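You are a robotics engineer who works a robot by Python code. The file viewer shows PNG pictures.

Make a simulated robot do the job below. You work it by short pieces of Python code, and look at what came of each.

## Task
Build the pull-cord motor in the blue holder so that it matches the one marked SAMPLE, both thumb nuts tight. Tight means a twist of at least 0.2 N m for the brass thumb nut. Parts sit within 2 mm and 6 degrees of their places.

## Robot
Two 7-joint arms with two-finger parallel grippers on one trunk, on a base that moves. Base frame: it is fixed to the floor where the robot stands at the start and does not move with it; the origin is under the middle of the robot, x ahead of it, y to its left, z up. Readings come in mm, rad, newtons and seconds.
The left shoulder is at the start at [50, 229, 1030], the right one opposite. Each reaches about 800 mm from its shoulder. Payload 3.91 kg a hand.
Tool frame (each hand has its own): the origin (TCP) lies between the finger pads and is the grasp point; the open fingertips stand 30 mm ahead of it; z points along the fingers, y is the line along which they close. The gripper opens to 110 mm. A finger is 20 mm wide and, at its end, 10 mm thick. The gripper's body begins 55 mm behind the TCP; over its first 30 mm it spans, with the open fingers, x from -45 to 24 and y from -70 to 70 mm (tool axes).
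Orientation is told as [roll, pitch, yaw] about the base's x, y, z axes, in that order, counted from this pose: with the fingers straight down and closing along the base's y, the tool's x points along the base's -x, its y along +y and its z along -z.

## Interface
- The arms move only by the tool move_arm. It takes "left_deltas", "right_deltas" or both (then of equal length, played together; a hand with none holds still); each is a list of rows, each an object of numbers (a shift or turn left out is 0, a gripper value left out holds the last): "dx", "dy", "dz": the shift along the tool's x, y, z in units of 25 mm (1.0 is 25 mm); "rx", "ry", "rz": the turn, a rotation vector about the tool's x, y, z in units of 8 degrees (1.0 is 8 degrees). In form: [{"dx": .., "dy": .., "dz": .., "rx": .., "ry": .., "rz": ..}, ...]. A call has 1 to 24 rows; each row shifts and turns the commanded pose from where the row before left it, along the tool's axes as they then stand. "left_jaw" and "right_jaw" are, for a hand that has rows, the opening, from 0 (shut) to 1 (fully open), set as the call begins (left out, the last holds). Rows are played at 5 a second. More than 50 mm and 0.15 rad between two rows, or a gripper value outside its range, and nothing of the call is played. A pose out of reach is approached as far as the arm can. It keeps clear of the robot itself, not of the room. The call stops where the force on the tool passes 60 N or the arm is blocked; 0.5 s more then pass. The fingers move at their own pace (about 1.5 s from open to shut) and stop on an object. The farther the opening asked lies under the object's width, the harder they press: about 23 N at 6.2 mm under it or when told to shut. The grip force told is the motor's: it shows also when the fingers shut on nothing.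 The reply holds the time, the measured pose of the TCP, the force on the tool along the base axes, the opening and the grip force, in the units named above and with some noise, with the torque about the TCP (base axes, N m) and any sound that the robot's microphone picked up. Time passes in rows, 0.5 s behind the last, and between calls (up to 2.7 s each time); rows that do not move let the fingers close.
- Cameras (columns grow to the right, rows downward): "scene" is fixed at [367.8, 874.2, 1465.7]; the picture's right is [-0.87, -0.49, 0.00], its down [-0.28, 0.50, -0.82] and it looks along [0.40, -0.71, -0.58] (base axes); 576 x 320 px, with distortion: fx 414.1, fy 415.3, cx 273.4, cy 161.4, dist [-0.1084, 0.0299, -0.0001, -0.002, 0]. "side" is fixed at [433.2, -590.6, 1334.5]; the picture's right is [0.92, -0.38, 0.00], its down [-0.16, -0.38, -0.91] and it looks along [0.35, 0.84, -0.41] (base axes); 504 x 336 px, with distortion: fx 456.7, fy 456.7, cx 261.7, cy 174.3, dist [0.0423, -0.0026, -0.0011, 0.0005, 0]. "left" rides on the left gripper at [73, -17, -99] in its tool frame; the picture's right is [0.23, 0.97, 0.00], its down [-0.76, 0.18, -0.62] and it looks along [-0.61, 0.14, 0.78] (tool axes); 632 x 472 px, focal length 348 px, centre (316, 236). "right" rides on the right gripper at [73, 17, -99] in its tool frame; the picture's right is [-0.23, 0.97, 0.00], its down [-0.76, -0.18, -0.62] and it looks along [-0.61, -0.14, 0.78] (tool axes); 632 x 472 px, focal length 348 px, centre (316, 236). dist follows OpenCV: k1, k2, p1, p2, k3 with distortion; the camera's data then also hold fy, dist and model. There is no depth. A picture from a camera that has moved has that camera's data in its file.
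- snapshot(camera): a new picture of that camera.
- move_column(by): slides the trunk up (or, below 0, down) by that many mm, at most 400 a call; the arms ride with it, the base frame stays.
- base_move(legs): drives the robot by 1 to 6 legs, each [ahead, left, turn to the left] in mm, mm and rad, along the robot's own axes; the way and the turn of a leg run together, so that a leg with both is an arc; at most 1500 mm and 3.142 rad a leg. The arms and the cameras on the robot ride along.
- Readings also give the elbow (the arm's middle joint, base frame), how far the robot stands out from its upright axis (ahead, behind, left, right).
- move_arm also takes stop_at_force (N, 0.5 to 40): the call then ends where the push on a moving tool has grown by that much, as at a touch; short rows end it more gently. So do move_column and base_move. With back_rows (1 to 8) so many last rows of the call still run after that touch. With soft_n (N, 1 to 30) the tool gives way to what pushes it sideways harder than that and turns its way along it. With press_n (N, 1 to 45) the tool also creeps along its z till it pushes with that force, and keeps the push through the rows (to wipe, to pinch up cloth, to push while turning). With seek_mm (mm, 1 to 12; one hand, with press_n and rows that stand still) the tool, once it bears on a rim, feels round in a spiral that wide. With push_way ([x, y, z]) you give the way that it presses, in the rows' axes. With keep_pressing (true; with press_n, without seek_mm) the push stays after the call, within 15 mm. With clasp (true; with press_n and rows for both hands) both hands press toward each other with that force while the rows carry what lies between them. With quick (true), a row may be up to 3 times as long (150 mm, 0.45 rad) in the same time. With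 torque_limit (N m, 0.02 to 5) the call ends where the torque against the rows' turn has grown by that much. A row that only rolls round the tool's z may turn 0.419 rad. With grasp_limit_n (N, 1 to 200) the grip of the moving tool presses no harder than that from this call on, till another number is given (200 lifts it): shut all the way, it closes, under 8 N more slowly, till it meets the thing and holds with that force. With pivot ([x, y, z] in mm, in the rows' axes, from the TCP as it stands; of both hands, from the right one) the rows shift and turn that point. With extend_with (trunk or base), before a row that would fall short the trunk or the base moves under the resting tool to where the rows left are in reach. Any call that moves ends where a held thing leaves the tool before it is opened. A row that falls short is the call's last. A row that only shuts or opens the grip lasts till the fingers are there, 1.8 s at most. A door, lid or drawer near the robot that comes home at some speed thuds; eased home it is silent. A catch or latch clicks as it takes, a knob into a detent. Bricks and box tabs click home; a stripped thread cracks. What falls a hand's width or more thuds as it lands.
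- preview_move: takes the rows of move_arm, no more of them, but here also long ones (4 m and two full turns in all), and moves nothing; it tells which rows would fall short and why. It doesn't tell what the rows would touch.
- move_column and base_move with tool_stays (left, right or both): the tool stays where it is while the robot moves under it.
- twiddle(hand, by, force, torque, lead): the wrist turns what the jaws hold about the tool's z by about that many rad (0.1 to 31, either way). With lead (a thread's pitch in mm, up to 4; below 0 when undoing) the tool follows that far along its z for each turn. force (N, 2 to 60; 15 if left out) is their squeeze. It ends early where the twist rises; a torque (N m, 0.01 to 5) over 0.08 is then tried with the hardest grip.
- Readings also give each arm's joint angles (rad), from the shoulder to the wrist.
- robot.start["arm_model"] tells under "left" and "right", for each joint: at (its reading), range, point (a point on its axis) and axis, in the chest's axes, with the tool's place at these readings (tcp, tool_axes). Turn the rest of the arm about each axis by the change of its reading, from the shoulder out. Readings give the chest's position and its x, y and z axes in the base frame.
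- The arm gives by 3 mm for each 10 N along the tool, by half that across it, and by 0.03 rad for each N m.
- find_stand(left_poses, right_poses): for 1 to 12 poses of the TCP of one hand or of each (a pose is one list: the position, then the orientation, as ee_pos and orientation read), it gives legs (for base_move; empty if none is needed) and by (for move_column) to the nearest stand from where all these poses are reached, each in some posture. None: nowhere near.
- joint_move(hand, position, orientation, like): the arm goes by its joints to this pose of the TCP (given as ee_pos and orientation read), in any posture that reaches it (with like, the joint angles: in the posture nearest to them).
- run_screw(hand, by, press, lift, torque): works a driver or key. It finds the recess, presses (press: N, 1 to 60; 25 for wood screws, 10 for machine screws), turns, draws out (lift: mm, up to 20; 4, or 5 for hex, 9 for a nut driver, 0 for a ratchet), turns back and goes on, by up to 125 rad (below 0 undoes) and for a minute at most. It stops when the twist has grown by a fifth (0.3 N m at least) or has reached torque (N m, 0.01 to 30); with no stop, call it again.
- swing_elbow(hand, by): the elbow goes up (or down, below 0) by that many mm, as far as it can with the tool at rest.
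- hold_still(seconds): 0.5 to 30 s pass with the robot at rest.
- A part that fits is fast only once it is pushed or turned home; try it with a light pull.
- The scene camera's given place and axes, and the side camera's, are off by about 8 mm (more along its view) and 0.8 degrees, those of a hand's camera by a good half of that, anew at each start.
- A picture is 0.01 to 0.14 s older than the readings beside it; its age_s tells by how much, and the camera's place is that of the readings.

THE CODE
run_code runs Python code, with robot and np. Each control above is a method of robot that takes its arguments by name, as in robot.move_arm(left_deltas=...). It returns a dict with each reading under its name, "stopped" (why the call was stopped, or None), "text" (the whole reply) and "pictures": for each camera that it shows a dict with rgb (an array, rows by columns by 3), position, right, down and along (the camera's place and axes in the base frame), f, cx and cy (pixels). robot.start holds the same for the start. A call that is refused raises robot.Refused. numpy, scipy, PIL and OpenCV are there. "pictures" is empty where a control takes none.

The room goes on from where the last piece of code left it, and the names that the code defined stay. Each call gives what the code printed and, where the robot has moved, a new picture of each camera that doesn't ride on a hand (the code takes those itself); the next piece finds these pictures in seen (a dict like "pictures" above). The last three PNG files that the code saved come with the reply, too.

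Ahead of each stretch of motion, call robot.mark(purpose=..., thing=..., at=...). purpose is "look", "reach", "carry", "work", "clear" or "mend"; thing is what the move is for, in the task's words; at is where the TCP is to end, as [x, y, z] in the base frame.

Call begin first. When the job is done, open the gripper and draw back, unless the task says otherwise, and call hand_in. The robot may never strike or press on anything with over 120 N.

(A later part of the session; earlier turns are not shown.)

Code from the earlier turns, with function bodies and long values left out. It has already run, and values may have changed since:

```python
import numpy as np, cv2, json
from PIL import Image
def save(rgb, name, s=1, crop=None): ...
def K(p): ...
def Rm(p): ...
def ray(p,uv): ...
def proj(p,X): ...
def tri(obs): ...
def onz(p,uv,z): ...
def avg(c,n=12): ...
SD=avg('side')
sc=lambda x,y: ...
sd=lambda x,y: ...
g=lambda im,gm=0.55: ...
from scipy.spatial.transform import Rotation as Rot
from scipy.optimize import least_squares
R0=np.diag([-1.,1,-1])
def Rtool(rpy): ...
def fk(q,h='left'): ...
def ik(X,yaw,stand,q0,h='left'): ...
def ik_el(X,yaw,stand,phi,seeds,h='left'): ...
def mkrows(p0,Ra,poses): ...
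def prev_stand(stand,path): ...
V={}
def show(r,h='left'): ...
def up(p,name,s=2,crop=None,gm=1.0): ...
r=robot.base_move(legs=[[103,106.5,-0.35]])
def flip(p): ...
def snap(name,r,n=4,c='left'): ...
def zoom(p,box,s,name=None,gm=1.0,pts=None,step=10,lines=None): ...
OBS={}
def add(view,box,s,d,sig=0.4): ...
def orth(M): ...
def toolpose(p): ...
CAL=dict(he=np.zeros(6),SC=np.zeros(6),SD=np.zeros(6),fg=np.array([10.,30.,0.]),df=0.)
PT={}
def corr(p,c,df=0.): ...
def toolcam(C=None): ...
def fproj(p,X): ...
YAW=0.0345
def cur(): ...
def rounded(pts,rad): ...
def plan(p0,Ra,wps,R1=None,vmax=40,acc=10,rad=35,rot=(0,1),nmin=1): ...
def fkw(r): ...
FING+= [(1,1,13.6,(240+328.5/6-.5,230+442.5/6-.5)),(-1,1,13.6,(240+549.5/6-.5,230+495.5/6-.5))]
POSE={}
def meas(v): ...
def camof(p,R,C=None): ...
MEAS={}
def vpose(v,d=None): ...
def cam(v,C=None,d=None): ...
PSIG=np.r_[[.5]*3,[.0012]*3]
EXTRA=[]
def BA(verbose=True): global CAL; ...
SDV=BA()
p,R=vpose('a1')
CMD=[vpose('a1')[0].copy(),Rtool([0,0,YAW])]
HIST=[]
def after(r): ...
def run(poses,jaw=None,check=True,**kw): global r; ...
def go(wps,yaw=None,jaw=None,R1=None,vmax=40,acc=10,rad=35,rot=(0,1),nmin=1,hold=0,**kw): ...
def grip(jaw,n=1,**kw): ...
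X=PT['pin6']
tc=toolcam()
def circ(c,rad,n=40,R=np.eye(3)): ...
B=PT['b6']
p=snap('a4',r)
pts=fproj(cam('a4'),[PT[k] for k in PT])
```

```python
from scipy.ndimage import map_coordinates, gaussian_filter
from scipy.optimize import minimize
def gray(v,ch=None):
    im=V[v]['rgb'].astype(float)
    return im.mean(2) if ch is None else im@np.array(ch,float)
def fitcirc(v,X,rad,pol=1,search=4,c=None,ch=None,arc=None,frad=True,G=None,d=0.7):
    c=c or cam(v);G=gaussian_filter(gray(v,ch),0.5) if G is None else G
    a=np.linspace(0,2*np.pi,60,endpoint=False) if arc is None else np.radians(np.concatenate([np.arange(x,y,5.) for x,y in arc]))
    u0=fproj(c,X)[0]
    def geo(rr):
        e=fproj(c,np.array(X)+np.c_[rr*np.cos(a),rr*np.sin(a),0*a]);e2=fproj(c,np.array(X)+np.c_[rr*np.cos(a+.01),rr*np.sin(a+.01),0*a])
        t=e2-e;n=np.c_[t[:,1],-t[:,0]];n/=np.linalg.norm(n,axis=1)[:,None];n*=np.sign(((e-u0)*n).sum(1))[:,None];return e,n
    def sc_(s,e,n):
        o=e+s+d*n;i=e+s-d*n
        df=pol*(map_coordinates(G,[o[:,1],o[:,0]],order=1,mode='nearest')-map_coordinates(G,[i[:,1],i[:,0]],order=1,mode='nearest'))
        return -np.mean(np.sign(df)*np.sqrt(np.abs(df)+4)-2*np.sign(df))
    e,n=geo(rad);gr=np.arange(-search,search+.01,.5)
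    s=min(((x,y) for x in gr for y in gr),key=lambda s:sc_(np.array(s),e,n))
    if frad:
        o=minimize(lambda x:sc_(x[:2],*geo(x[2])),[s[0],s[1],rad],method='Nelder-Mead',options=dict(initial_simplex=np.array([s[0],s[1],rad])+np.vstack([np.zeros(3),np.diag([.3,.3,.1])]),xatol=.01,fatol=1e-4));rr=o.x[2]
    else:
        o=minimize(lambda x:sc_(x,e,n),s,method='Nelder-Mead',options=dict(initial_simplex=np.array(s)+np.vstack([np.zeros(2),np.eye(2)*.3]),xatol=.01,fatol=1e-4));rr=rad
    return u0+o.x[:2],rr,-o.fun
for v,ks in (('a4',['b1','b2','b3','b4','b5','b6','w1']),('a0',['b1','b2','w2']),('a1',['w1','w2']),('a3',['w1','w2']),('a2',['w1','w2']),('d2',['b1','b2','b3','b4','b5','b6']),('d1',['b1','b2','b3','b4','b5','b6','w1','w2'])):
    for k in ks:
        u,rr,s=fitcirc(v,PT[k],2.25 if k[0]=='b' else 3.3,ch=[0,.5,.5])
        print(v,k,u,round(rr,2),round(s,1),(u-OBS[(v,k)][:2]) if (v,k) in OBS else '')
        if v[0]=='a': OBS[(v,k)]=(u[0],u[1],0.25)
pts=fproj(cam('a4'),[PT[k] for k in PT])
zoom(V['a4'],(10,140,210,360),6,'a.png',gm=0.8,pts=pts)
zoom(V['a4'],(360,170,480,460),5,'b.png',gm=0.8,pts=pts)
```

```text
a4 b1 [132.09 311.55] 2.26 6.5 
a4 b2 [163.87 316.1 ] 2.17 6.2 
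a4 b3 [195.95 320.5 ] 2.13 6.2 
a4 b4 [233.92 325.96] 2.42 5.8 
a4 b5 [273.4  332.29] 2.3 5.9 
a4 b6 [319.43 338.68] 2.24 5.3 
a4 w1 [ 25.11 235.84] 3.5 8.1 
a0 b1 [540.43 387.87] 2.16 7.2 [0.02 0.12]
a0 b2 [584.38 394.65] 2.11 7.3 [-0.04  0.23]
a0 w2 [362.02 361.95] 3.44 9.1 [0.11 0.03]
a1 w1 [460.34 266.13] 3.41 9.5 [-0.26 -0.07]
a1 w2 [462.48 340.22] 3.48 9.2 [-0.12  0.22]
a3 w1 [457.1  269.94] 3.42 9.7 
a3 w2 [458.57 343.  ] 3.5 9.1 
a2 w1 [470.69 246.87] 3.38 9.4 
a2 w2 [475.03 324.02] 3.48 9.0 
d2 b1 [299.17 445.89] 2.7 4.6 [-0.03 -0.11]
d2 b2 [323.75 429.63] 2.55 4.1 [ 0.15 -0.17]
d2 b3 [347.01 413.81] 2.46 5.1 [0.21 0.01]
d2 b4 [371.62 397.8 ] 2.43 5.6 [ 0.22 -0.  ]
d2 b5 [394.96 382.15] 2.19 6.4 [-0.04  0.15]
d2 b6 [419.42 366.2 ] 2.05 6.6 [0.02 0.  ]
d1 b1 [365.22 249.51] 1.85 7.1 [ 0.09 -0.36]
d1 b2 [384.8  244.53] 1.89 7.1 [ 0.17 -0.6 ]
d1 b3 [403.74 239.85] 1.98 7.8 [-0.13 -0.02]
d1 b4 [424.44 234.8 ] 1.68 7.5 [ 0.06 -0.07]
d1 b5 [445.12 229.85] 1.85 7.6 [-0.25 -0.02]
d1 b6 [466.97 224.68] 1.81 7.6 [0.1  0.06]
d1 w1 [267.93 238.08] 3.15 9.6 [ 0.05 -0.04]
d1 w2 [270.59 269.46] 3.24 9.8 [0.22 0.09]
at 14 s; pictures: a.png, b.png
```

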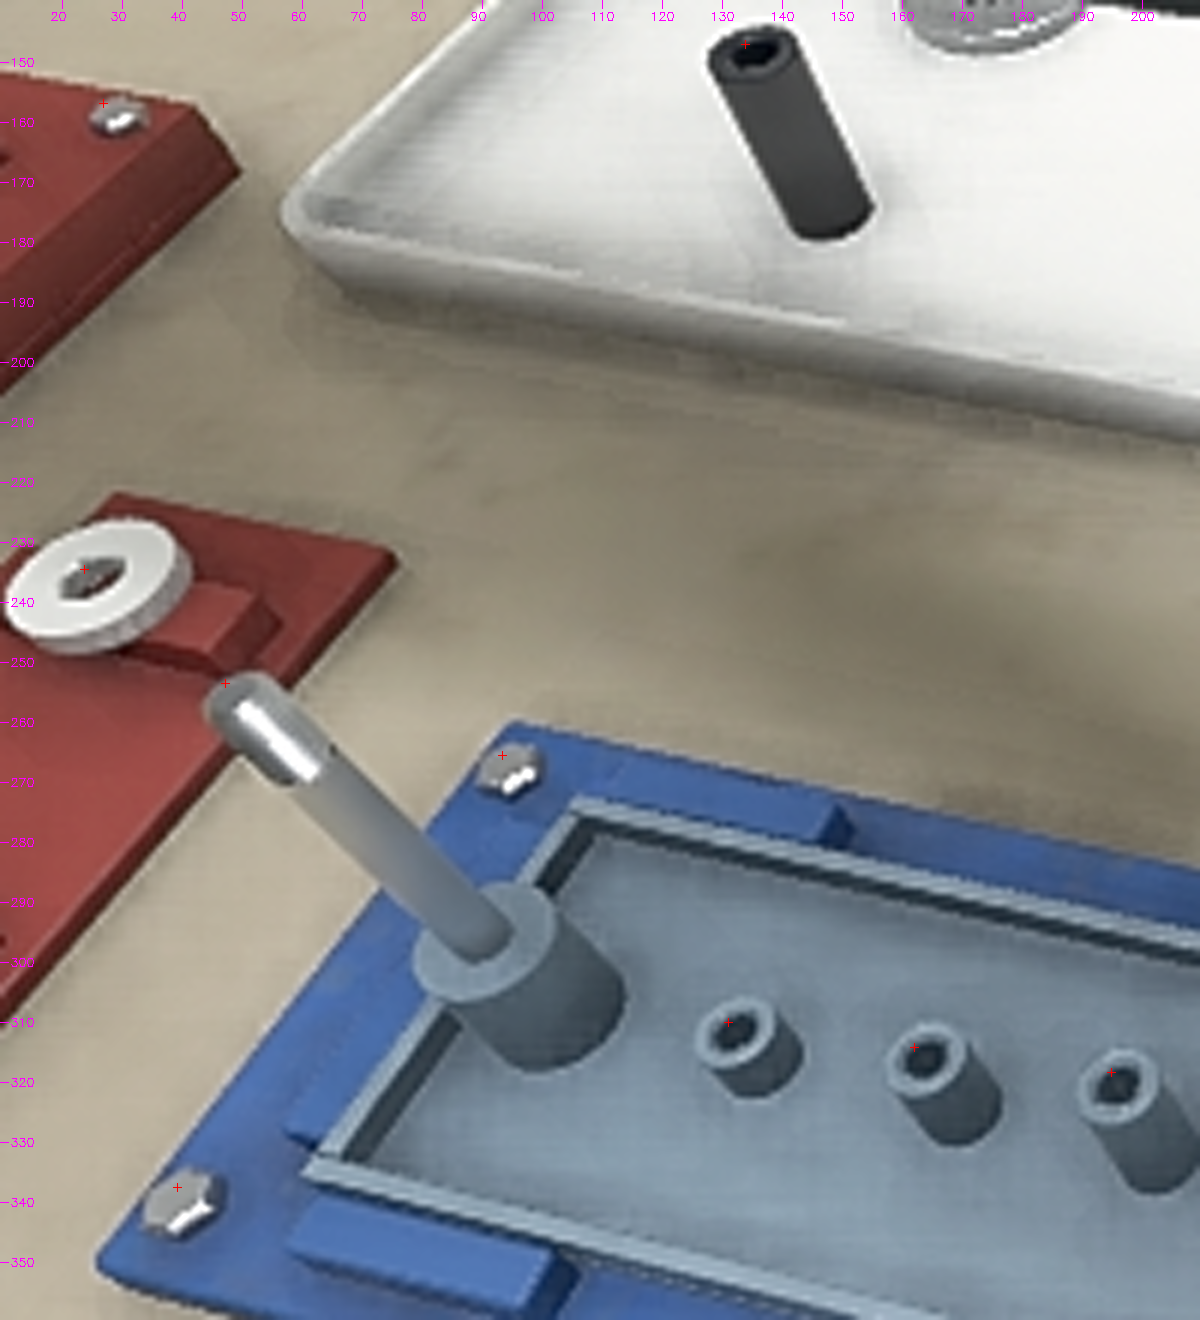

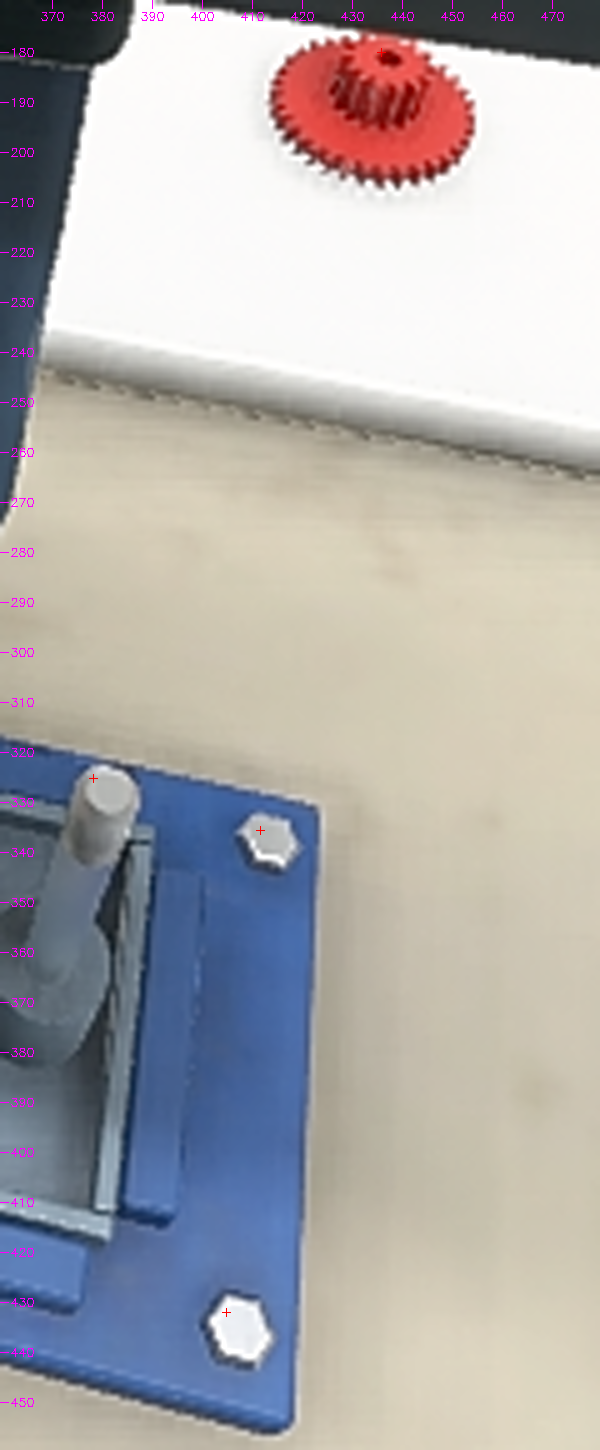

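```python
add('a4',(10,140),6,dict(spL=(753,53),rsF=(117,111),hsFL=(509,764),hsNL=(181,1196),studL=(241,697)),0.4)
add('a4',(360,170),5,dict(red=(390,57),hsFR=(269,836),hsNR=(238,1327)),0.3)
add('a4',(220,270),7,dict(studR=(1131,408)),0.3)
def struct(D):
    res=[]
    a,b=D['studL'],D['studR'];t=(b-a)[:2]/np.linalg.norm((b-a)[:2]);n=np.array([-t[1],t[0]])
    res+=[((D['b%d'%i]-a)[:2]@n)/0.1 for i in range(1,7)]
    z=np.array([D['b%d'%i][2] for i in range(1,7)]);res+=list(np.diff(z,2)/0.1)
    res+=[(a[2]-b[2])/0.1]+[(D[k][2]-D['hsFL'][2])/0.2 for k in('hsFR','hsNL','hsNR')]+[(D['w1'][2]-D['w2'][2])/0.1]
    return np.array(res)
EXTRA[:]=[struct]
SDV=BA()
for k in ['studL']+['b%d'%i for i in range(1,7)]+['studR','pin6','pb6','pin1','hsFL']: print(k,PT[k],SDV[k],round(np.linalg.norm((PT[k]-PT['studL'])[:2]),2))
def intool(v,X): p,R=vpose(v);return R.T@(np.array(X)-p)
print('b6 in tool',intool('a4',PT['b6']),'pin6 top',intool('a2',PT['pin6']),'rack hole',intool('a2',PT['pb6']))
tc=toolcam()
def pinlines(tip,top=(0,0,17),rad=2.): 
    return [fproj(tc,circ(tip,rad)),fproj(tc,circ(np.array(tip)*.5+np.array(top)*.5,rad))]
Image.fromarray(np.hstack([zoom(V[k],(295,290,340,350),14,gm=0.8,lines=pinlines((0,0,71))) for k in('a3','a4')])).save('a.png')
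```

```text
he [-0.87  0.59  3.85] [-2.34  2.08 -0.06] sd [0.23 0.66 0.88] [1.59 1.46 1.25] fg [ 9.79 29.56  0.84] df -0.07 camtool [ 71.71 -15.92 -95.92]
d2 rms 0.24 worst studL 0.55 [-0.37 -0.63  0.21 -0.38  0.1  -0.71]
d1 rms 0.23 worst pin6 0.42 [-0.42  0.27  0.02  0.32  0.28  0.34]
SC rms 0.33 worst hsFL 0.68 
SD rms 0.40 worst hsNL 0.9 
a0 rms 0.21 worst pb6 0.64 [-0.08  0.28 -0.46 -0.14  0.34  0.25]
a1 rms 0.14 worst pb6 0.26 [ 0.43 -0.3   0.02 -0.05 -0.41  0.04]
a2 rms 0.09 worst rsN 0.11 [ 0.15  0.21  0.29  0.08 -0.13 -0.34]
a3 rms 0.12 worst pb6 0.18 [-0.25 -0.25 -0.27 -0.03  0.23  0.08]
a4 rms 0.15 worst b5 0.36 [ 0.52  0.38  0.18  0.47 -0.38  0.37]
fing [ 0.25  0.52 -0.11 -0.48  0.06 -0.22  0.1   0.18  0.33  0.13 -0.29 -0.18 -0.6   0.55  0.09 -0.32]
studL [685.73 244.52 871.62] [0.42 0.31 1.13] 0.0
b1 [686.49 219.9  817.89] [0.43 0.34 1.16] 24.63
b2 [687.3  195.93 822.85] [0.44 0.36 1.16] 48.62
b3 [688.08 172.86 827.83] [0.45 0.37 1.16] 71.7
b4 [688.92 147.77 832.81] [0.47 0.39 1.17] 96.81
b5 [689.62 123.24 837.78] [0.49 0.41 1.17] 121.35
b6 [690.56  97.09 842.76] [0.51 0.44 1.19] 147.51
studR [691.48  68.34 871.62] [0.54 0.48 1.14] 176.27
pin6 [655.78 410.77 857.37] [0.58 0.36 1.43] 168.93
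pb6 [654.96 410.64 814.9 ] [0.89 0.43 2.38] 168.95
pin1 [785.25 414.84 857.12] [0.92 0.55 1.42] 197.26
hsFL [713.22 272.5  809.84] [0.47 0.33 1.17] 39.22
b6 in tool [-0.44 -1.01 84.54] pin6 top [-0.39  0.47 18.65] rack hole [ 0.57  0.62 61.11]
at 14 s; pictures: a.png
```

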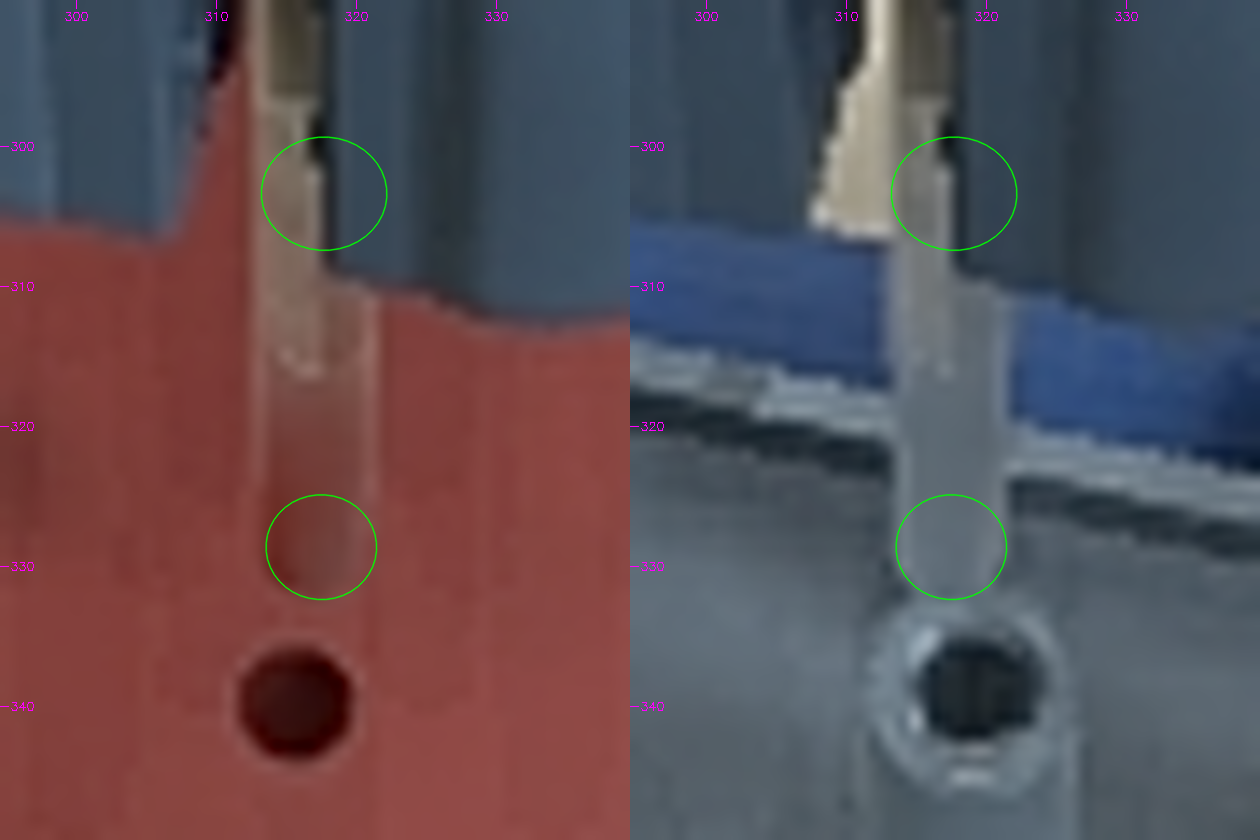

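```python
TIP=np.array([0.1,0.1,71.])
def locate(v,feats,sig=0.25,ret=False,fixed=None):
    # refine the pose of view v from circular features [(name,rad,pol)]
    obs=[]
    for it in range(2):
        obs=[]
        for k,rad,pol in feats:
            u,rr,s=fitcirc(v,PT[k],rad,pol,search=4 if it==0 else 1.5,ch=[0,.5,.5],frad=False);obs.append((k,u,s))
        obs+= [(k,np.array(u),9) for k,u in (fixed or {}).items()]
        X=np.array([PT[k] for k,u,s in obs]);U=np.array([u for k,u,s in obs])
        s_=least_squares(lambda d:np.r_[((fproj(cam(v,None,d),X)-U)/sig).ravel(),d/PSIG],POSE.get(v,np.zeros(6)),loss='cauchy',f_scale=2,x_scale=PSIG)
        POSE[v]=s_.x
    e=fproj(cam(v),X)-U
    print(v,'corr',POSE[v]*[1,1,1,1e3,1e3,1e3],'res',{k:(round(float(np.linalg.norm(ei)),2),round(float(s),1)) for (k,u,s),ei in zip(obs,e)})
    for (k,u,s),ei in zip(obs,e):
        if np.linalg.norm(ei)<0.8: OBS[(v,k)]=(u[0],u[1],0.3)
    return vpose(v)
def offs(v,X,tip):
    p,R=vpose(v);return np.array(X)-(p+R@tip)
d=offs('a4',PT['b6'],TIP);print(d)
go([CMD[0]+d+[0,0,3.5]],acc=4)
snap('a5',r);locate('a5',[('b%d'%i,2.25,1) for i in range(1,6)])
print(offs('a5',PT['b6'],TIP))
c=cam('a5')
zoom(V['a5'],(290,290,345,350),14,'a.png',gm=0.8,lines=[fproj(tc,circ(TIP,2)),fproj(c,circ(PT['b6'],4))]);
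```

```text
[  0.59  -1.15 -13.53]
t 15.1 stop None | pos [690.18  97.45 917.77] rpy [-4.19 -0.43 33.79] m-cmd [-0.73  0.36  2.66] | F [-0.5, 1.0, 0.5] M [-0.02, -0.01, 0.02] gap 2.8 gf 22.9
a5 corr [ 0.89  0.88  0.27  0.1  -0.19  0.13] res {'b1': (0.01, 6.5), 'b2': (0.18, 6.0), 'b3': (0.11, 5.8), 'b4': (0.15, 5.6), 'b5': (0.09, 5.9)}
[-0.46 -1.04 -4.28]
at 15 s; pictures: scene, side, a.png
```

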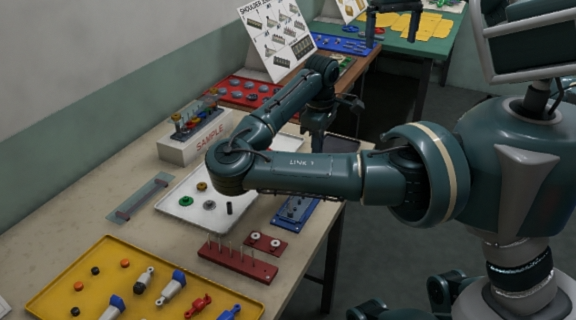

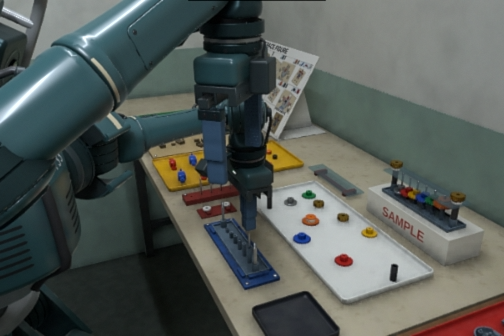

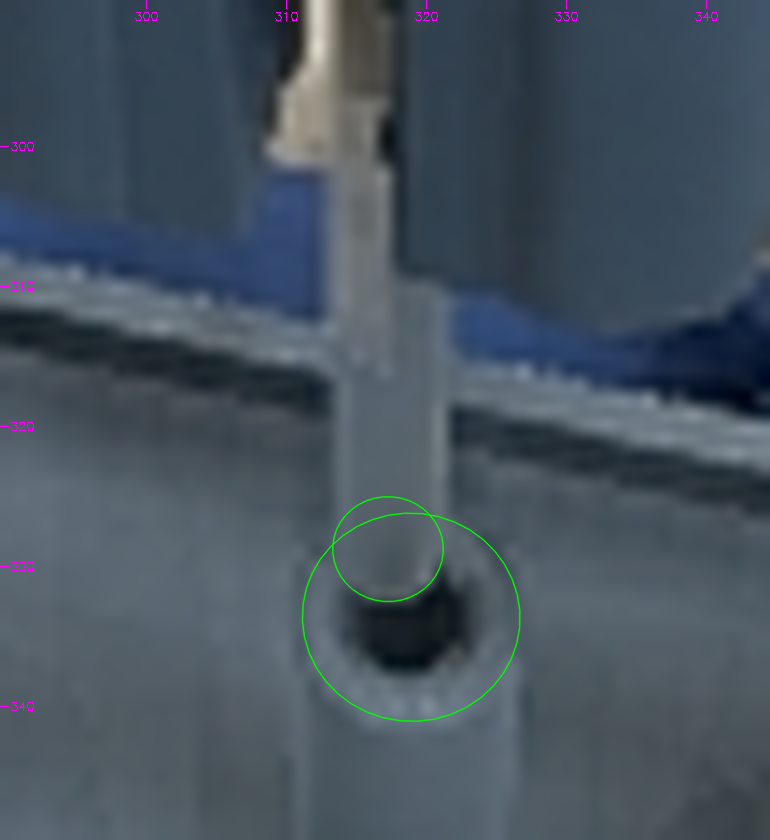

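```python
robot.mark(purpose='work',thing='first axle into the tallest boss',at=[690.5,97,879])
def push(lat,steps,F=6,**kw):
    p=CMD[0]+np.r_[lat[:2],0];poses=[]
    for s in steps:
        p=p+[0,0,-s];poses.append((p.copy(),CMD[1]))
    return run(poses,stop_at_force=F,**kw)
push([-0.4,-0.95],[0.5,1.2,1.5,1.5,1.5,2,3,4,5,5,4,3,2,1.5,1.5,1.2,1.2,1.2,1.2],F=6)
print(r['text'])
snap('a6',r);locate('a6',[('b%d'%i,2.25,1) for i in range(1,5)])
print(offs('a6',PT['b6'],TIP))
save(V['a6']['rgb'],'a.png',2)
```

```text
t 18.8 stop stopped in row 16 (left hand): the force on the tool changed by as much as was asked; the commanded pose now lies on the row's line, as far along as the tool got | pos [689.39  96.81 882.9 ] rpy [-4.46 -0.95 33.6 ] m-cmd [-1.12  0.67  9.79] | F [-0.7, -0.1, -0.5] M [0.07, 0.0, -0.01] gap 2.8 gf 23.2
   >> stopped in row 16 (left hand): the force on the tool changed by as much as was asked; the commanded pose now lies on the row's line, as far along as the tool got
time: 18.8
left_ee_pos: [689.2, 96.7, 883.6]
left_orientation: [-0.005, -0.001, 0.033]
left_ft_force: [-0.7, -0.1, -0.5]
left_moment: [0.07, 0.0, -0.01]
left_finger_gap: 2.8
left_gripper_force: 23.2
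left_joint angles: [1.389, 1.141, -1.196, 2.234, 1.639, -1.778, 1.819]
left_elbow: [730.8, 387.3, 1007.9]
right_ee_pos: [601.1, -112.1, 1146.1]
right_orientation: [0.003, -0.001, -0.699]
right_ft_force: [0.3, -0.4, -0.2]
right_moment: [-0.01, -0.01, 0.01]
right_finger_gap: 110.2
right_gripper_force: 0.1
right_joint angles: [2.145, 0.002, -1.346, 1.061, -1.134, 2.014, -1.915]
right_elbow: [360.2, -233.3, 1200.2]
left joints allow a turn about the tool's z of: [4.712, -1.047]
trunk travel left (down, up): [-247.0, 256.0]
robot x, y, heading: [258.8, 129.1, -0.702]
stands out: [460.0, 295.0, 569.0, 295.0]
chest position: [259.7, 128.8, 1027.2]
chest axes: [[0.7656, -0.6433, 0.0001], [0.6433, 0.7656, 0.0], [0.0, 0.0001, 1.0]]
stopped in row 16 (left hand): the force on the tool changed by as much as was asked; the commanded pose now lies on the row's line, as far along as the tool got
a6 corr [ 0.83 -0.15  0.29 -0.09 -0.08  0.15] res {'b1': (0.11, 6.5), 'b2': (0.22, 6.2), 'b3': (0.08, 6.2), 'b4': (0.22, 5.0)}
[ 0.36  0.66 30.57]
at 19 s; pictures: scene, side, a.png
```

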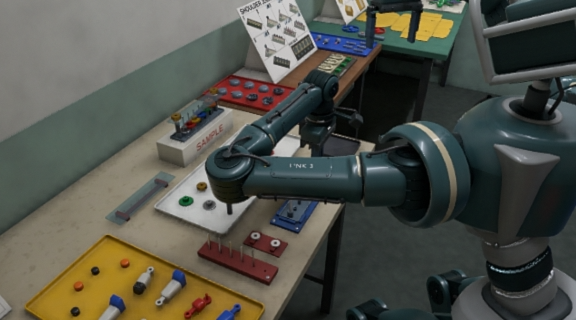

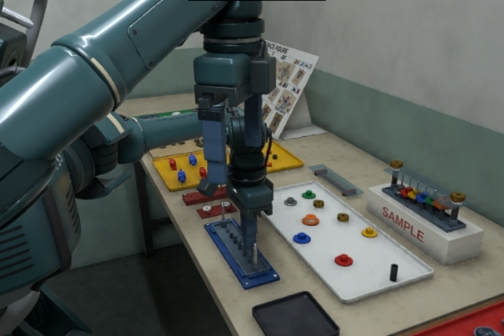

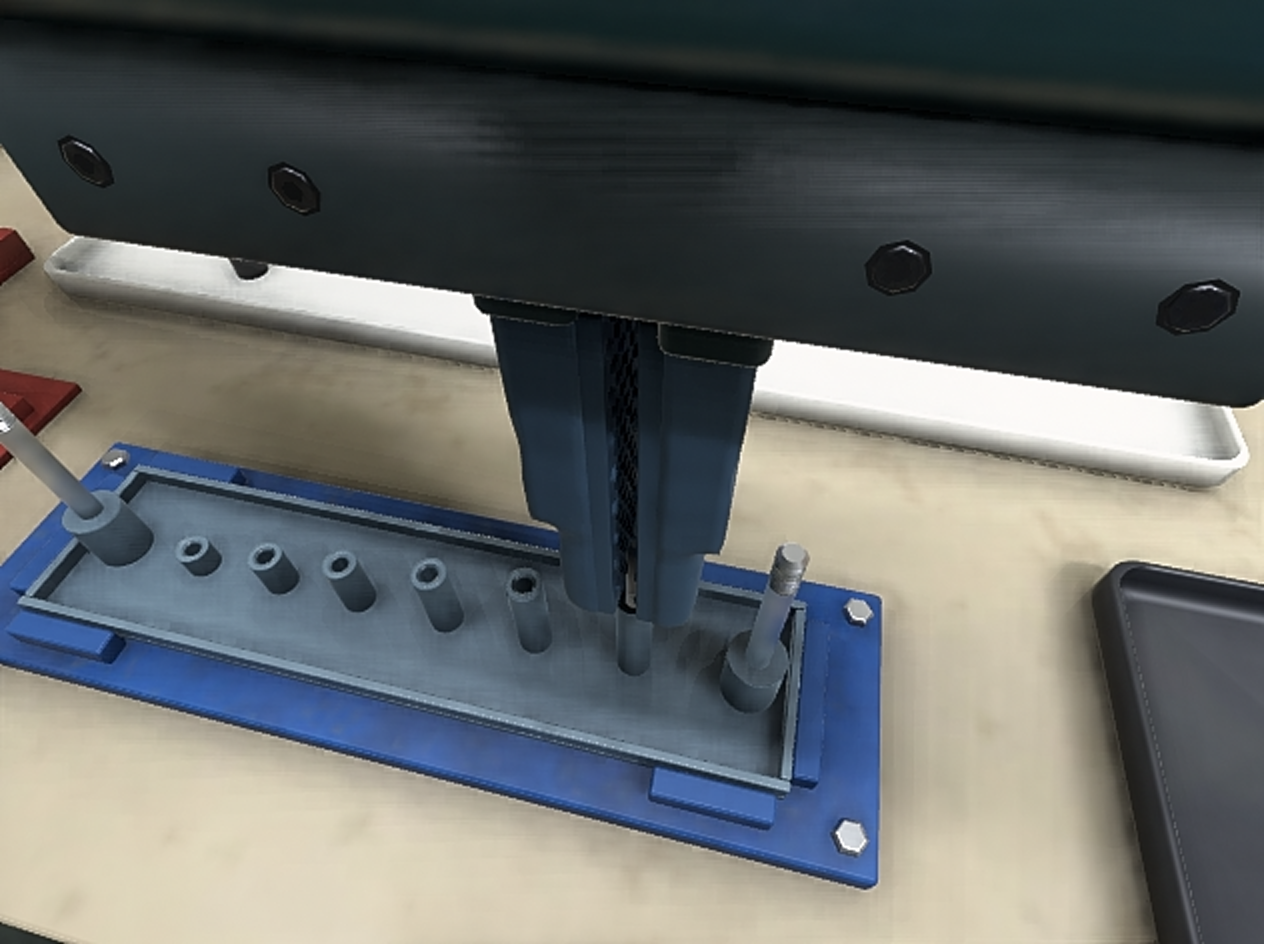

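```python
SD2=avg('side',20);V['SDb']=SD2
c4=cam('a4');c6=cam('a6')
zoom(V['a4'],(50,260,130,345),8,'t.png');A=zoom(V['a4'],(50,260,130,345),8);B_=zoom(V['a4'],(340,325,420,425),8)
Image.fromarray(np.hstack([np.vstack([A,np.zeros((120,640,3),np.uint8)]),B_])).save('a.png')
zoom(SD,(378,153,478,240),14,'b.png',gm=0.8)
A=zoom(V['d2'],(415,325,475,390),10);Image.fromarray(A).save('c.png')
```

```text
at 19 s; pictures: a.png, b.png, c.png
```

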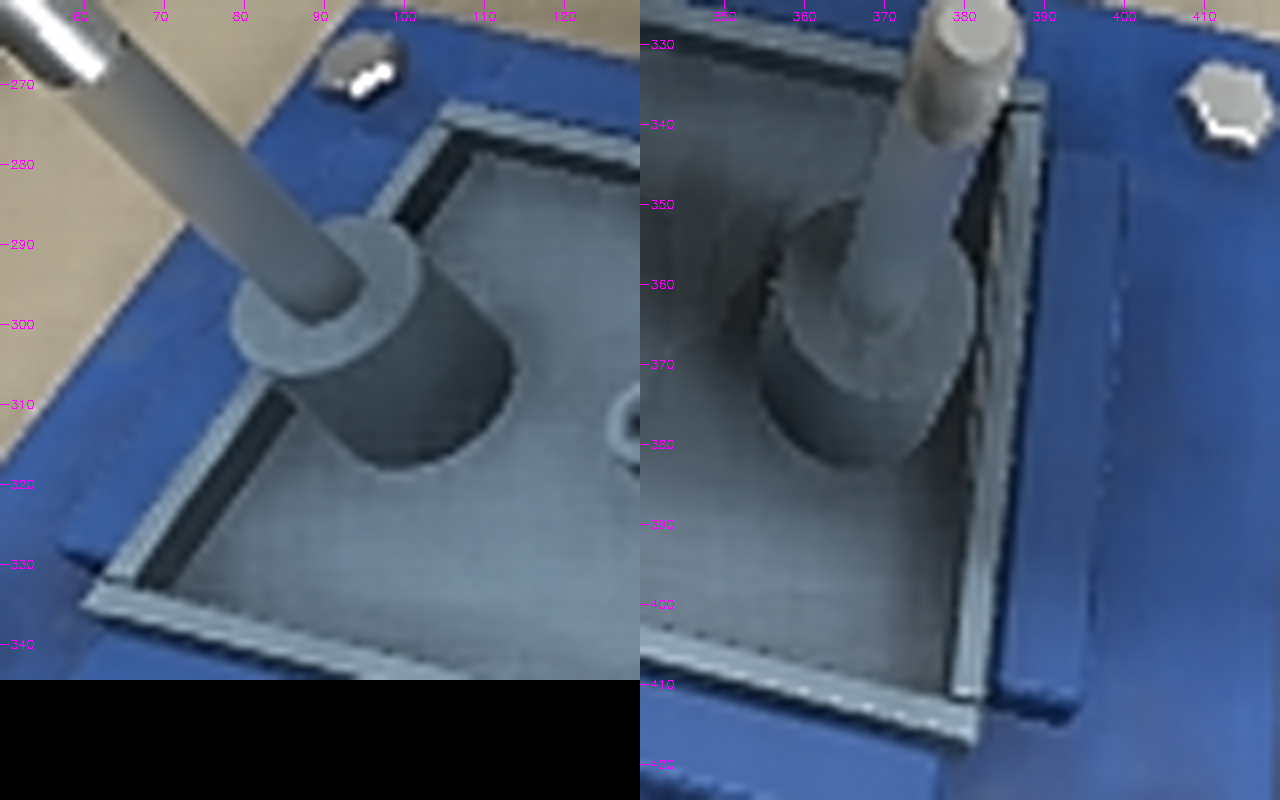

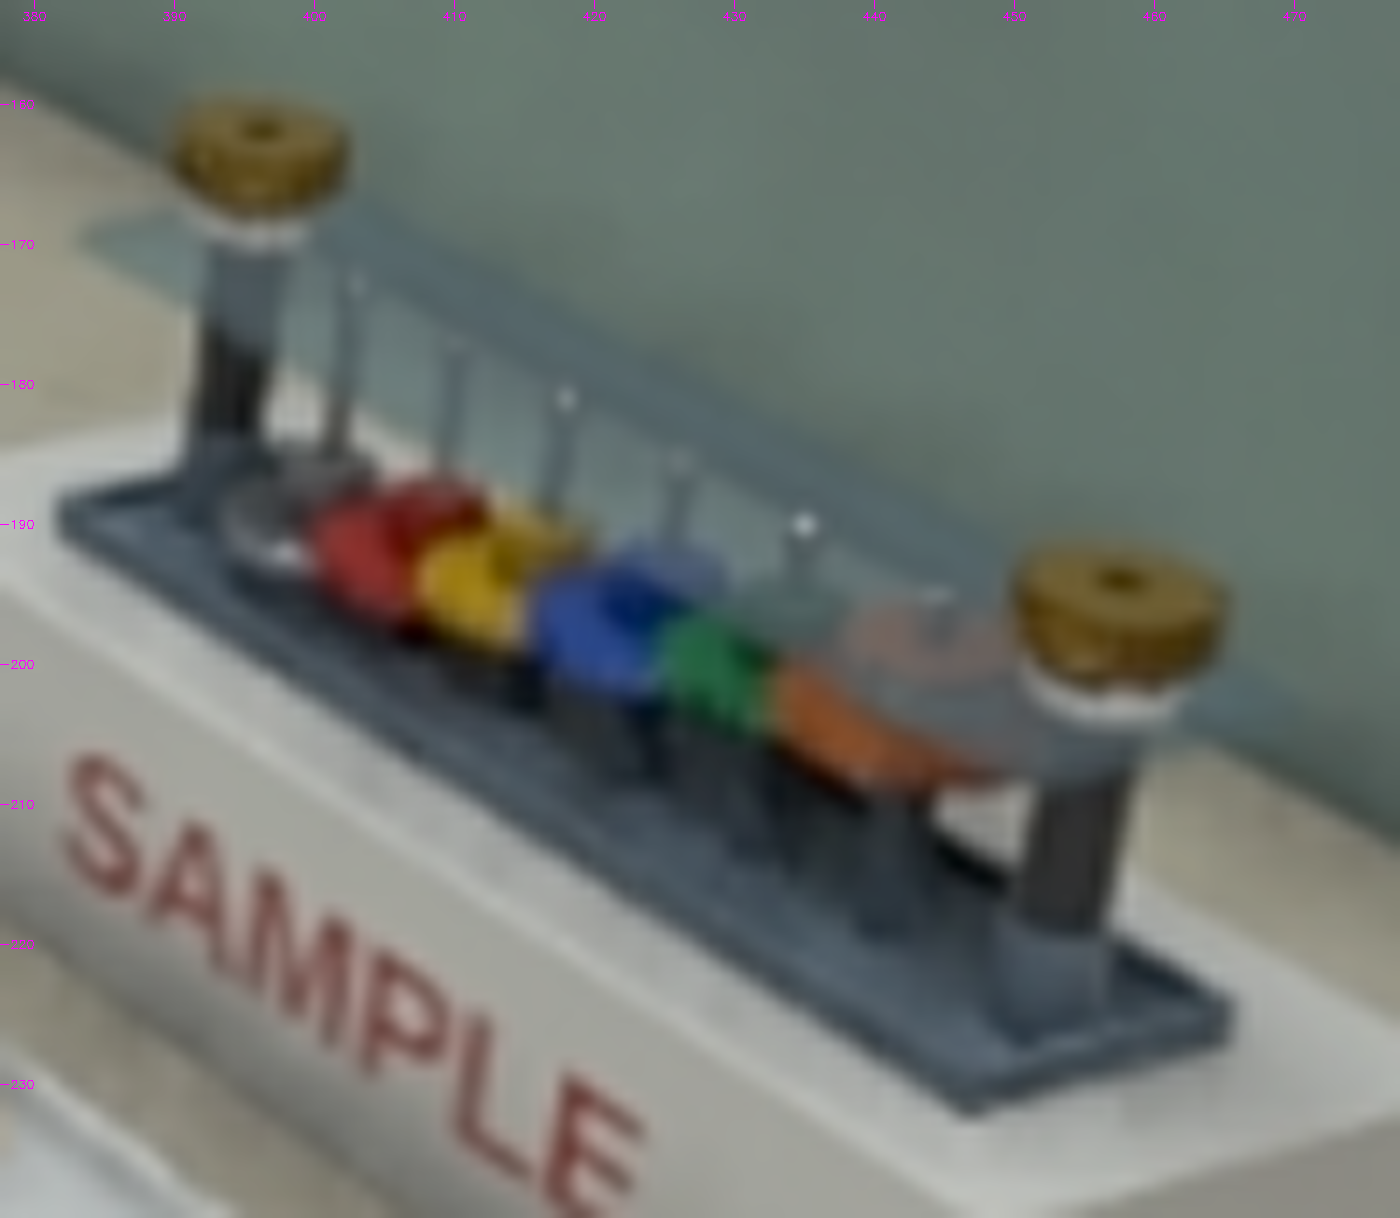

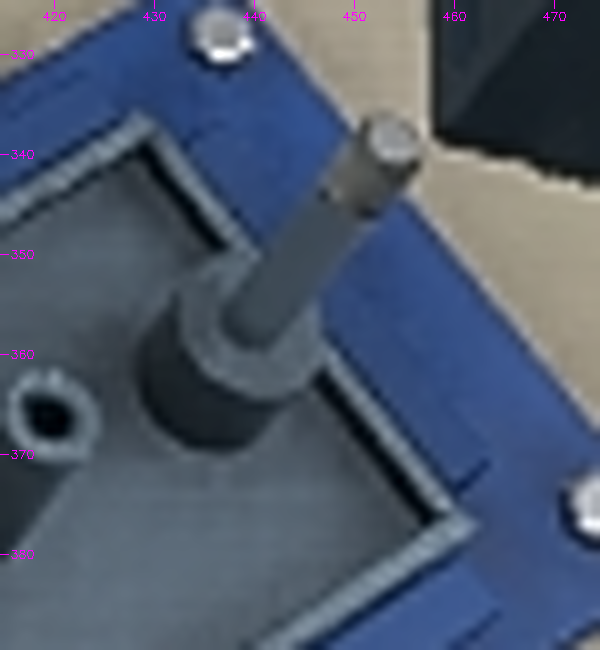

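```python
add('a4',(50,260),8,dict(rimFL=(445,100),rimNL=(80,603),shL=(326,295)),0.4)
add('a4',(340,325),8,dict(rimFR=(1046-640,84),rimNR=(979-640,743),shR=(876-640,297)),0.4)
add('d2',(415,325),10,dict(rimFR=(141,111),rimNR=(478,525),shR=(251,320)),0.4)
add('d2',(215,310),5,dict(rimFL=(171,662)),0.5)
add('a0',(430,310),6,dict(rimFL=(300,200),rimNL=(319,626),shL=(462,392)),0.4)
SDV=BA(False)
for k in('rimFL','rimNL','rimFR','rimNR','shL','shR','studL','studR','b6'):print(k,PT[k])
def zalong(c,uv,xy):
    o,v=ray(c,uv);t=((np.array(xy[:2])-o[:2])@v[:2])/(v[:2]@v[:2]);return o[2]+t*v[2]
c4=cam('a4')
print('floor',zalong(c4,(340+(860-640+.5)/8-.5,325+467.5/8-.5),PT['studR']+[-7,2,0]),'thread low',zalong(c4,(340+(945-640+.5)/8-.5,325+143.5/8-.5),PT['studR']+[-3,.8,0]))
# sample
sdz=lambda x,y:(378+(x+.5)/14-.5,153+(y+.5)/14-.5); scz=lambda x,y:(150+(x+.5)/10-.5,80+(y+.5)/10-.5)
cs,cd=cam('SC'),cam('SD')
nL=tri([(cd,sdz(262,130)),(cs,scz(260,353))]);nR=tri([(cd,sdz(1121,578)),(cs,scz(637,95))]);print('nuts',nL,nR)
print('rimNL',tri([(cd,sdz(55,505)),(cs,scz(337,607))]),'rimNR',tri([(cd,sdz(970,1075)),(cs,scz(742,292))]))
nL,nR=nL[0],nR[0]
for i,uv in ((1,(355,283)),(3,(565,398)),(4,(680,458)),(5,(804,524)),(6,(935,595))):
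    t=np.linalg.norm((PT['b%d'%i]-PT['studL'])[:2])/176.3
    print(i,zalong(cd,sdz(*uv),nL+(nR-nL)*t))
print('plate NL',tri([(cd,sdz(75,240)),(cs,scz(265,445))]),'washer low edge',zalong(cd,sdz(1100,722),nR+[-4,-8,0]),'nut low',zalong(cd,sdz(1105,690),nR+[-6,-11,0]),'shoulder',zalong(cd,sdz(1060,938),nR+[-2.5,-5,0]))
```

```text
rimFL [708.6  257.05 815.6 ]
rimNL [661.16 255.89 815.07]
rimFR [715.85  57.09 812.99]
rimNR [667.34  55.65 815.19]
shL [685.23 244.8  827.21]
shR [690.83  68.06 827.04]
studL [685.52 244.48 871.44]
studR [691.06  68.16 871.44]
b6 [690.19  96.93 842.44]
floor 813.8140002882903 thread low 862.1032884080773
nuts (array([1069.58,  162.06,  931.03]), [0.52, 0.52]) (array([1074.99,  -13.89,  930.6 ]), [0.3, 0.3])
rimNL (array([1045.53,  172.65,  864.75]), [0.66, 0.66]) rimNR (array([1051.11,  -25.83,  865.09]), [0.13, 0.13])
1 913.7667980363445
3 913.7196913671133
4 914.4550666997025
5 914.5835388479726
6 914.9490255450075
plate NL (array([1052.71,  179.93,  912.13]), [5.35, 5.35]) washer low edge 913.0144977124069 nut low 919.5935879226205 shoulder 877.6138326968105
at 19 s; pictures: none, as the robot has not moved
```

```python
robot.mark(purpose='work',thing='press the first axle home',at=[690.2,97,883])
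CMD[0]=np.array([CMD[0][0],CMD[0][1],883.0-2.3])
run([(CMD[0],CMD[1])]*5,check=False,press_n=18)
snap('a7',r);locate('a7',[('b%d'%i,2.25,1) for i in range(1,5)])
print(vpose('a6')[0],vpose('a7')[0])
Image.fromarray(np.hstack([zoom(V[k],(285,270,345,345),10,gm=0.8) for k in('a6','a7')])).save('a.png')
```

```text
t 20.1 stop None | pos [689.42  96.23 878.86] rpy [-3.11 -5.9  35.48] m-cmd [-1.09  0.09 -1.84] | F [1.0, 4.5, 13.9] M [0.18, -0.01, 0.01] gap 2.9 gf 23.0
a7 corr [-0.03  0.55 -0.13 -0.1  -0.04 -0.2 ] res {'b1': (0.1, 6.4), 'b2': (0.12, 6.2), 'b3': (0.16, 5.9), 'b4': (0.3, 5.1)}
[689.77  96.5  883.03] [689.39  96.77 878.72]
at 20 s; pictures: scene, side, a.png
```

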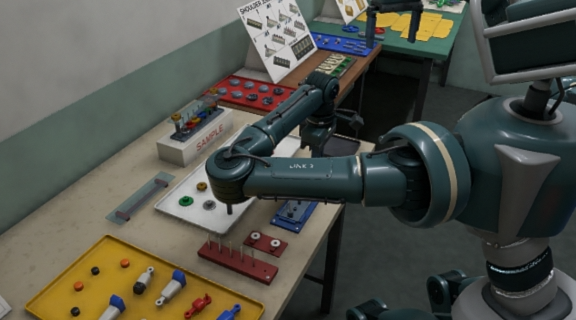

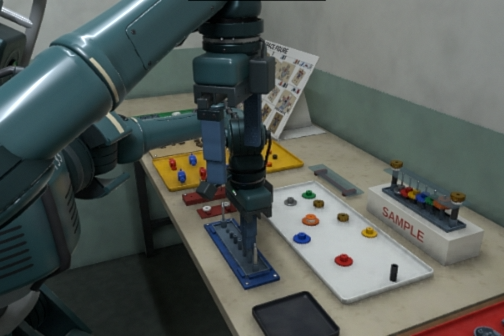

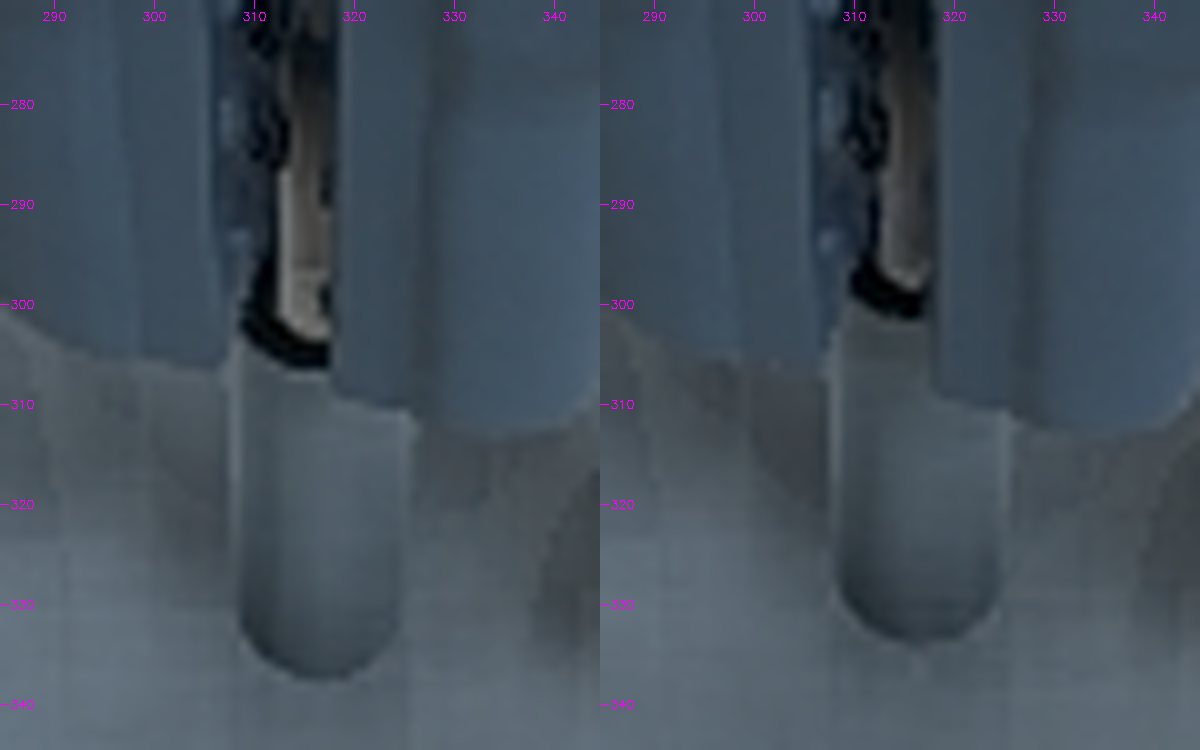

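```python
tc=toolcam()
print(fproj(tc,[[0,0,18.65],[0,0,14.3]]))
snap('a7b',r,n=16)
ims=[]
for k in('a3','a4','a6','a7b'):
    q=dict(V[k]);q['rgb']=np.clip(V[k]['rgb'].astype(float)*3,0,255).astype(np.uint8);ims.append(zoom(q,(302,250,328,310),14,gm=0.7))
Image.fromarray(np.hstack(ims)).save('a.png')
print(r['text'])
```

```text
[[317.87 272.47]
 [317.91 266.25]]
time: 20.1
left_ee_pos: [689.2, 96.4, 879.2]
left_orientation: [-0.004, -0.007, 0.036]
left_ft_force: [1.0, 4.5, 13.9]
left_mean force: [1.3, 3.37, 12.63]
left_moment: [0.18, -0.01, 0.01]
left_finger_gap: 2.9
left_gripper_force: 23.0
left_joint angles: [1.379, 1.14, -1.201, 2.238, 1.623, -1.772, 1.822]
left_elbow: [731.1, 386.7, 1007.5]
right_ee_pos: [600.9, -111.6, 1146.5]
right_orientation: [0.003, -0.003, -0.699]
right_ft_force: [-0.8, -0.1, 0.8]
right_mean force: [0.08, -0.22, -0.11]
right_moment: [0.03, -0.01, 0.05]
right_finger_gap: 110.2
right_gripper_force: 0.1
right_joint angles: [2.145, 0.002, -1.346, 1.061, -1.134, 2.012, -1.913]
right_elbow: [362.6, -230.3, 1196.9]
left joints allow a turn about the tool's z of: [4.712, -1.047]
trunk travel left (down, up): [-247.0, 256.0]
robot x, y, heading: [258.8, 129.1, -0.702]
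stands out: [459.0, 295.0, 568.0, 295.0]
chest position: [258.5, 128.2, 1027.2]
chest axes: [[0.7657, -0.6432, 0.0011], [0.6432, 0.7657, 0.0002], [-0.001, 0.0005, 1.0]]
at 20 s; pictures: a.png
```

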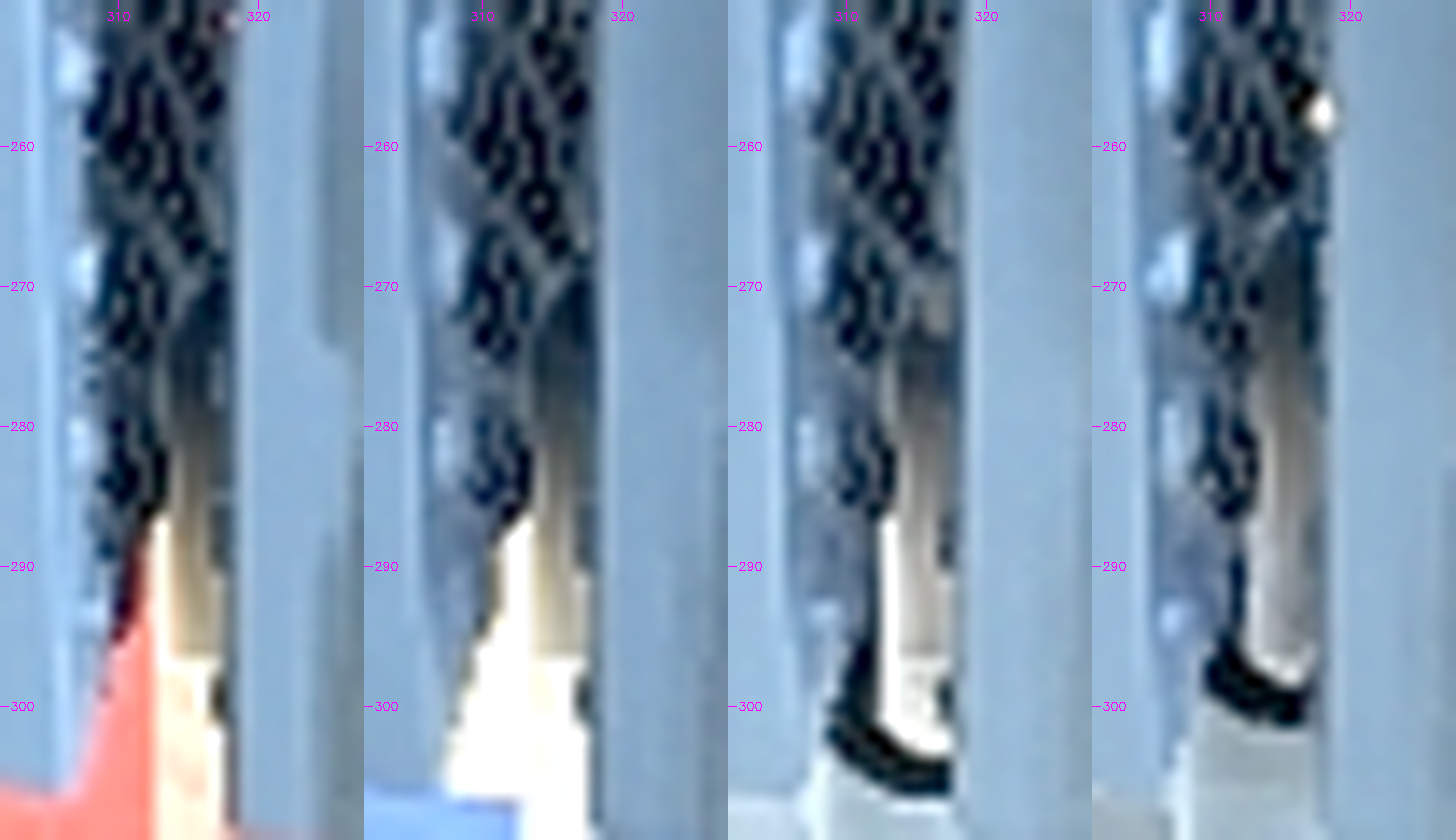

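```python
CMD[0]=np.array([CMD[0][0],CMD[0][1],878.8-4-2.3])
robot.mark(purpose='clear',thing='first axle, seated',at=[690,97,915])
run([(CMD[0]+[0,0,3.5],CMD[1]),(CMD[0]+[0,0,4.5],CMD[1])],jaw=12,check=False)
snap('a8',r);locate('a8',[('b%d'%i,2.25,1) for i in range(1,5)])
X=PT['pin5']
robot.mark(purpose='reach',thing='second axle in the red rack',at=[X[0],X[1],875])
c=CMD[0]
go([[c[0],c[1],935],[X[0],X[1],935],[X[0],X[1],X[2]+30+6]],rad=[28,38],vmax=48,acc=11,hold=1)
p=snap('a9',r);locate('a9',[('w1',3.45,1),('w2',3.45,1),('pb6',2.25,1)])
print(offs('a9',PT['pin5'],np.array([0,0,30.])))
Image.fromarray(np.hstack([zoom(V['a8'],(285,250,345,345),8,gm=0.6,pts=fproj(cam('a8'),[[*PT['b6'][:2],864.5]])),zoom(V['a9'],(285,250,345,345),8,gm=0.8,pts=fproj(cam('a9'),[PT['pin5'],PT['pin4']]))])).save('a.png')
```

```text
t 20.8 stop None | pos [689.48  94.51 876.47] rpy [-2.02 -4.42 34.22] m-cmd [-1.03 -1.63 -0.53] | F [0.4, -0.1, 0.2] M [0.01, 0.02, -0.01] gap 11.8 gf 0.1
a8 corr [-1.    1.07 -0.14 -0.24  0.16  0.38] res {'b1': (0.09, 6.5), 'b2': (0.05, 6.6), 'b3': (0.18, 5.7), 'b4': (0.15, 5.4)}
t 23.8 stop None | pos [680.66 411.05 892.1 ] rpy [-2.97 -4.81 34.59] m-cmd [-0.9  -0.49 -0.99] | F [0.0, -0.5, -0.4] M [0.02, 0.01, 0.01] gap 11.8 gf 0.1
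a9 corr [ 0.    0.31 -0.15  0.03 -0.02  0.89] res {'w1': (0.1, 9.3), 'w2': (0.13, 9.0), 'pb6': (0.17, 5.3)}
[ 0.75  0.26 -4.86]
at 24 s; pictures: scene, side, a.png
```

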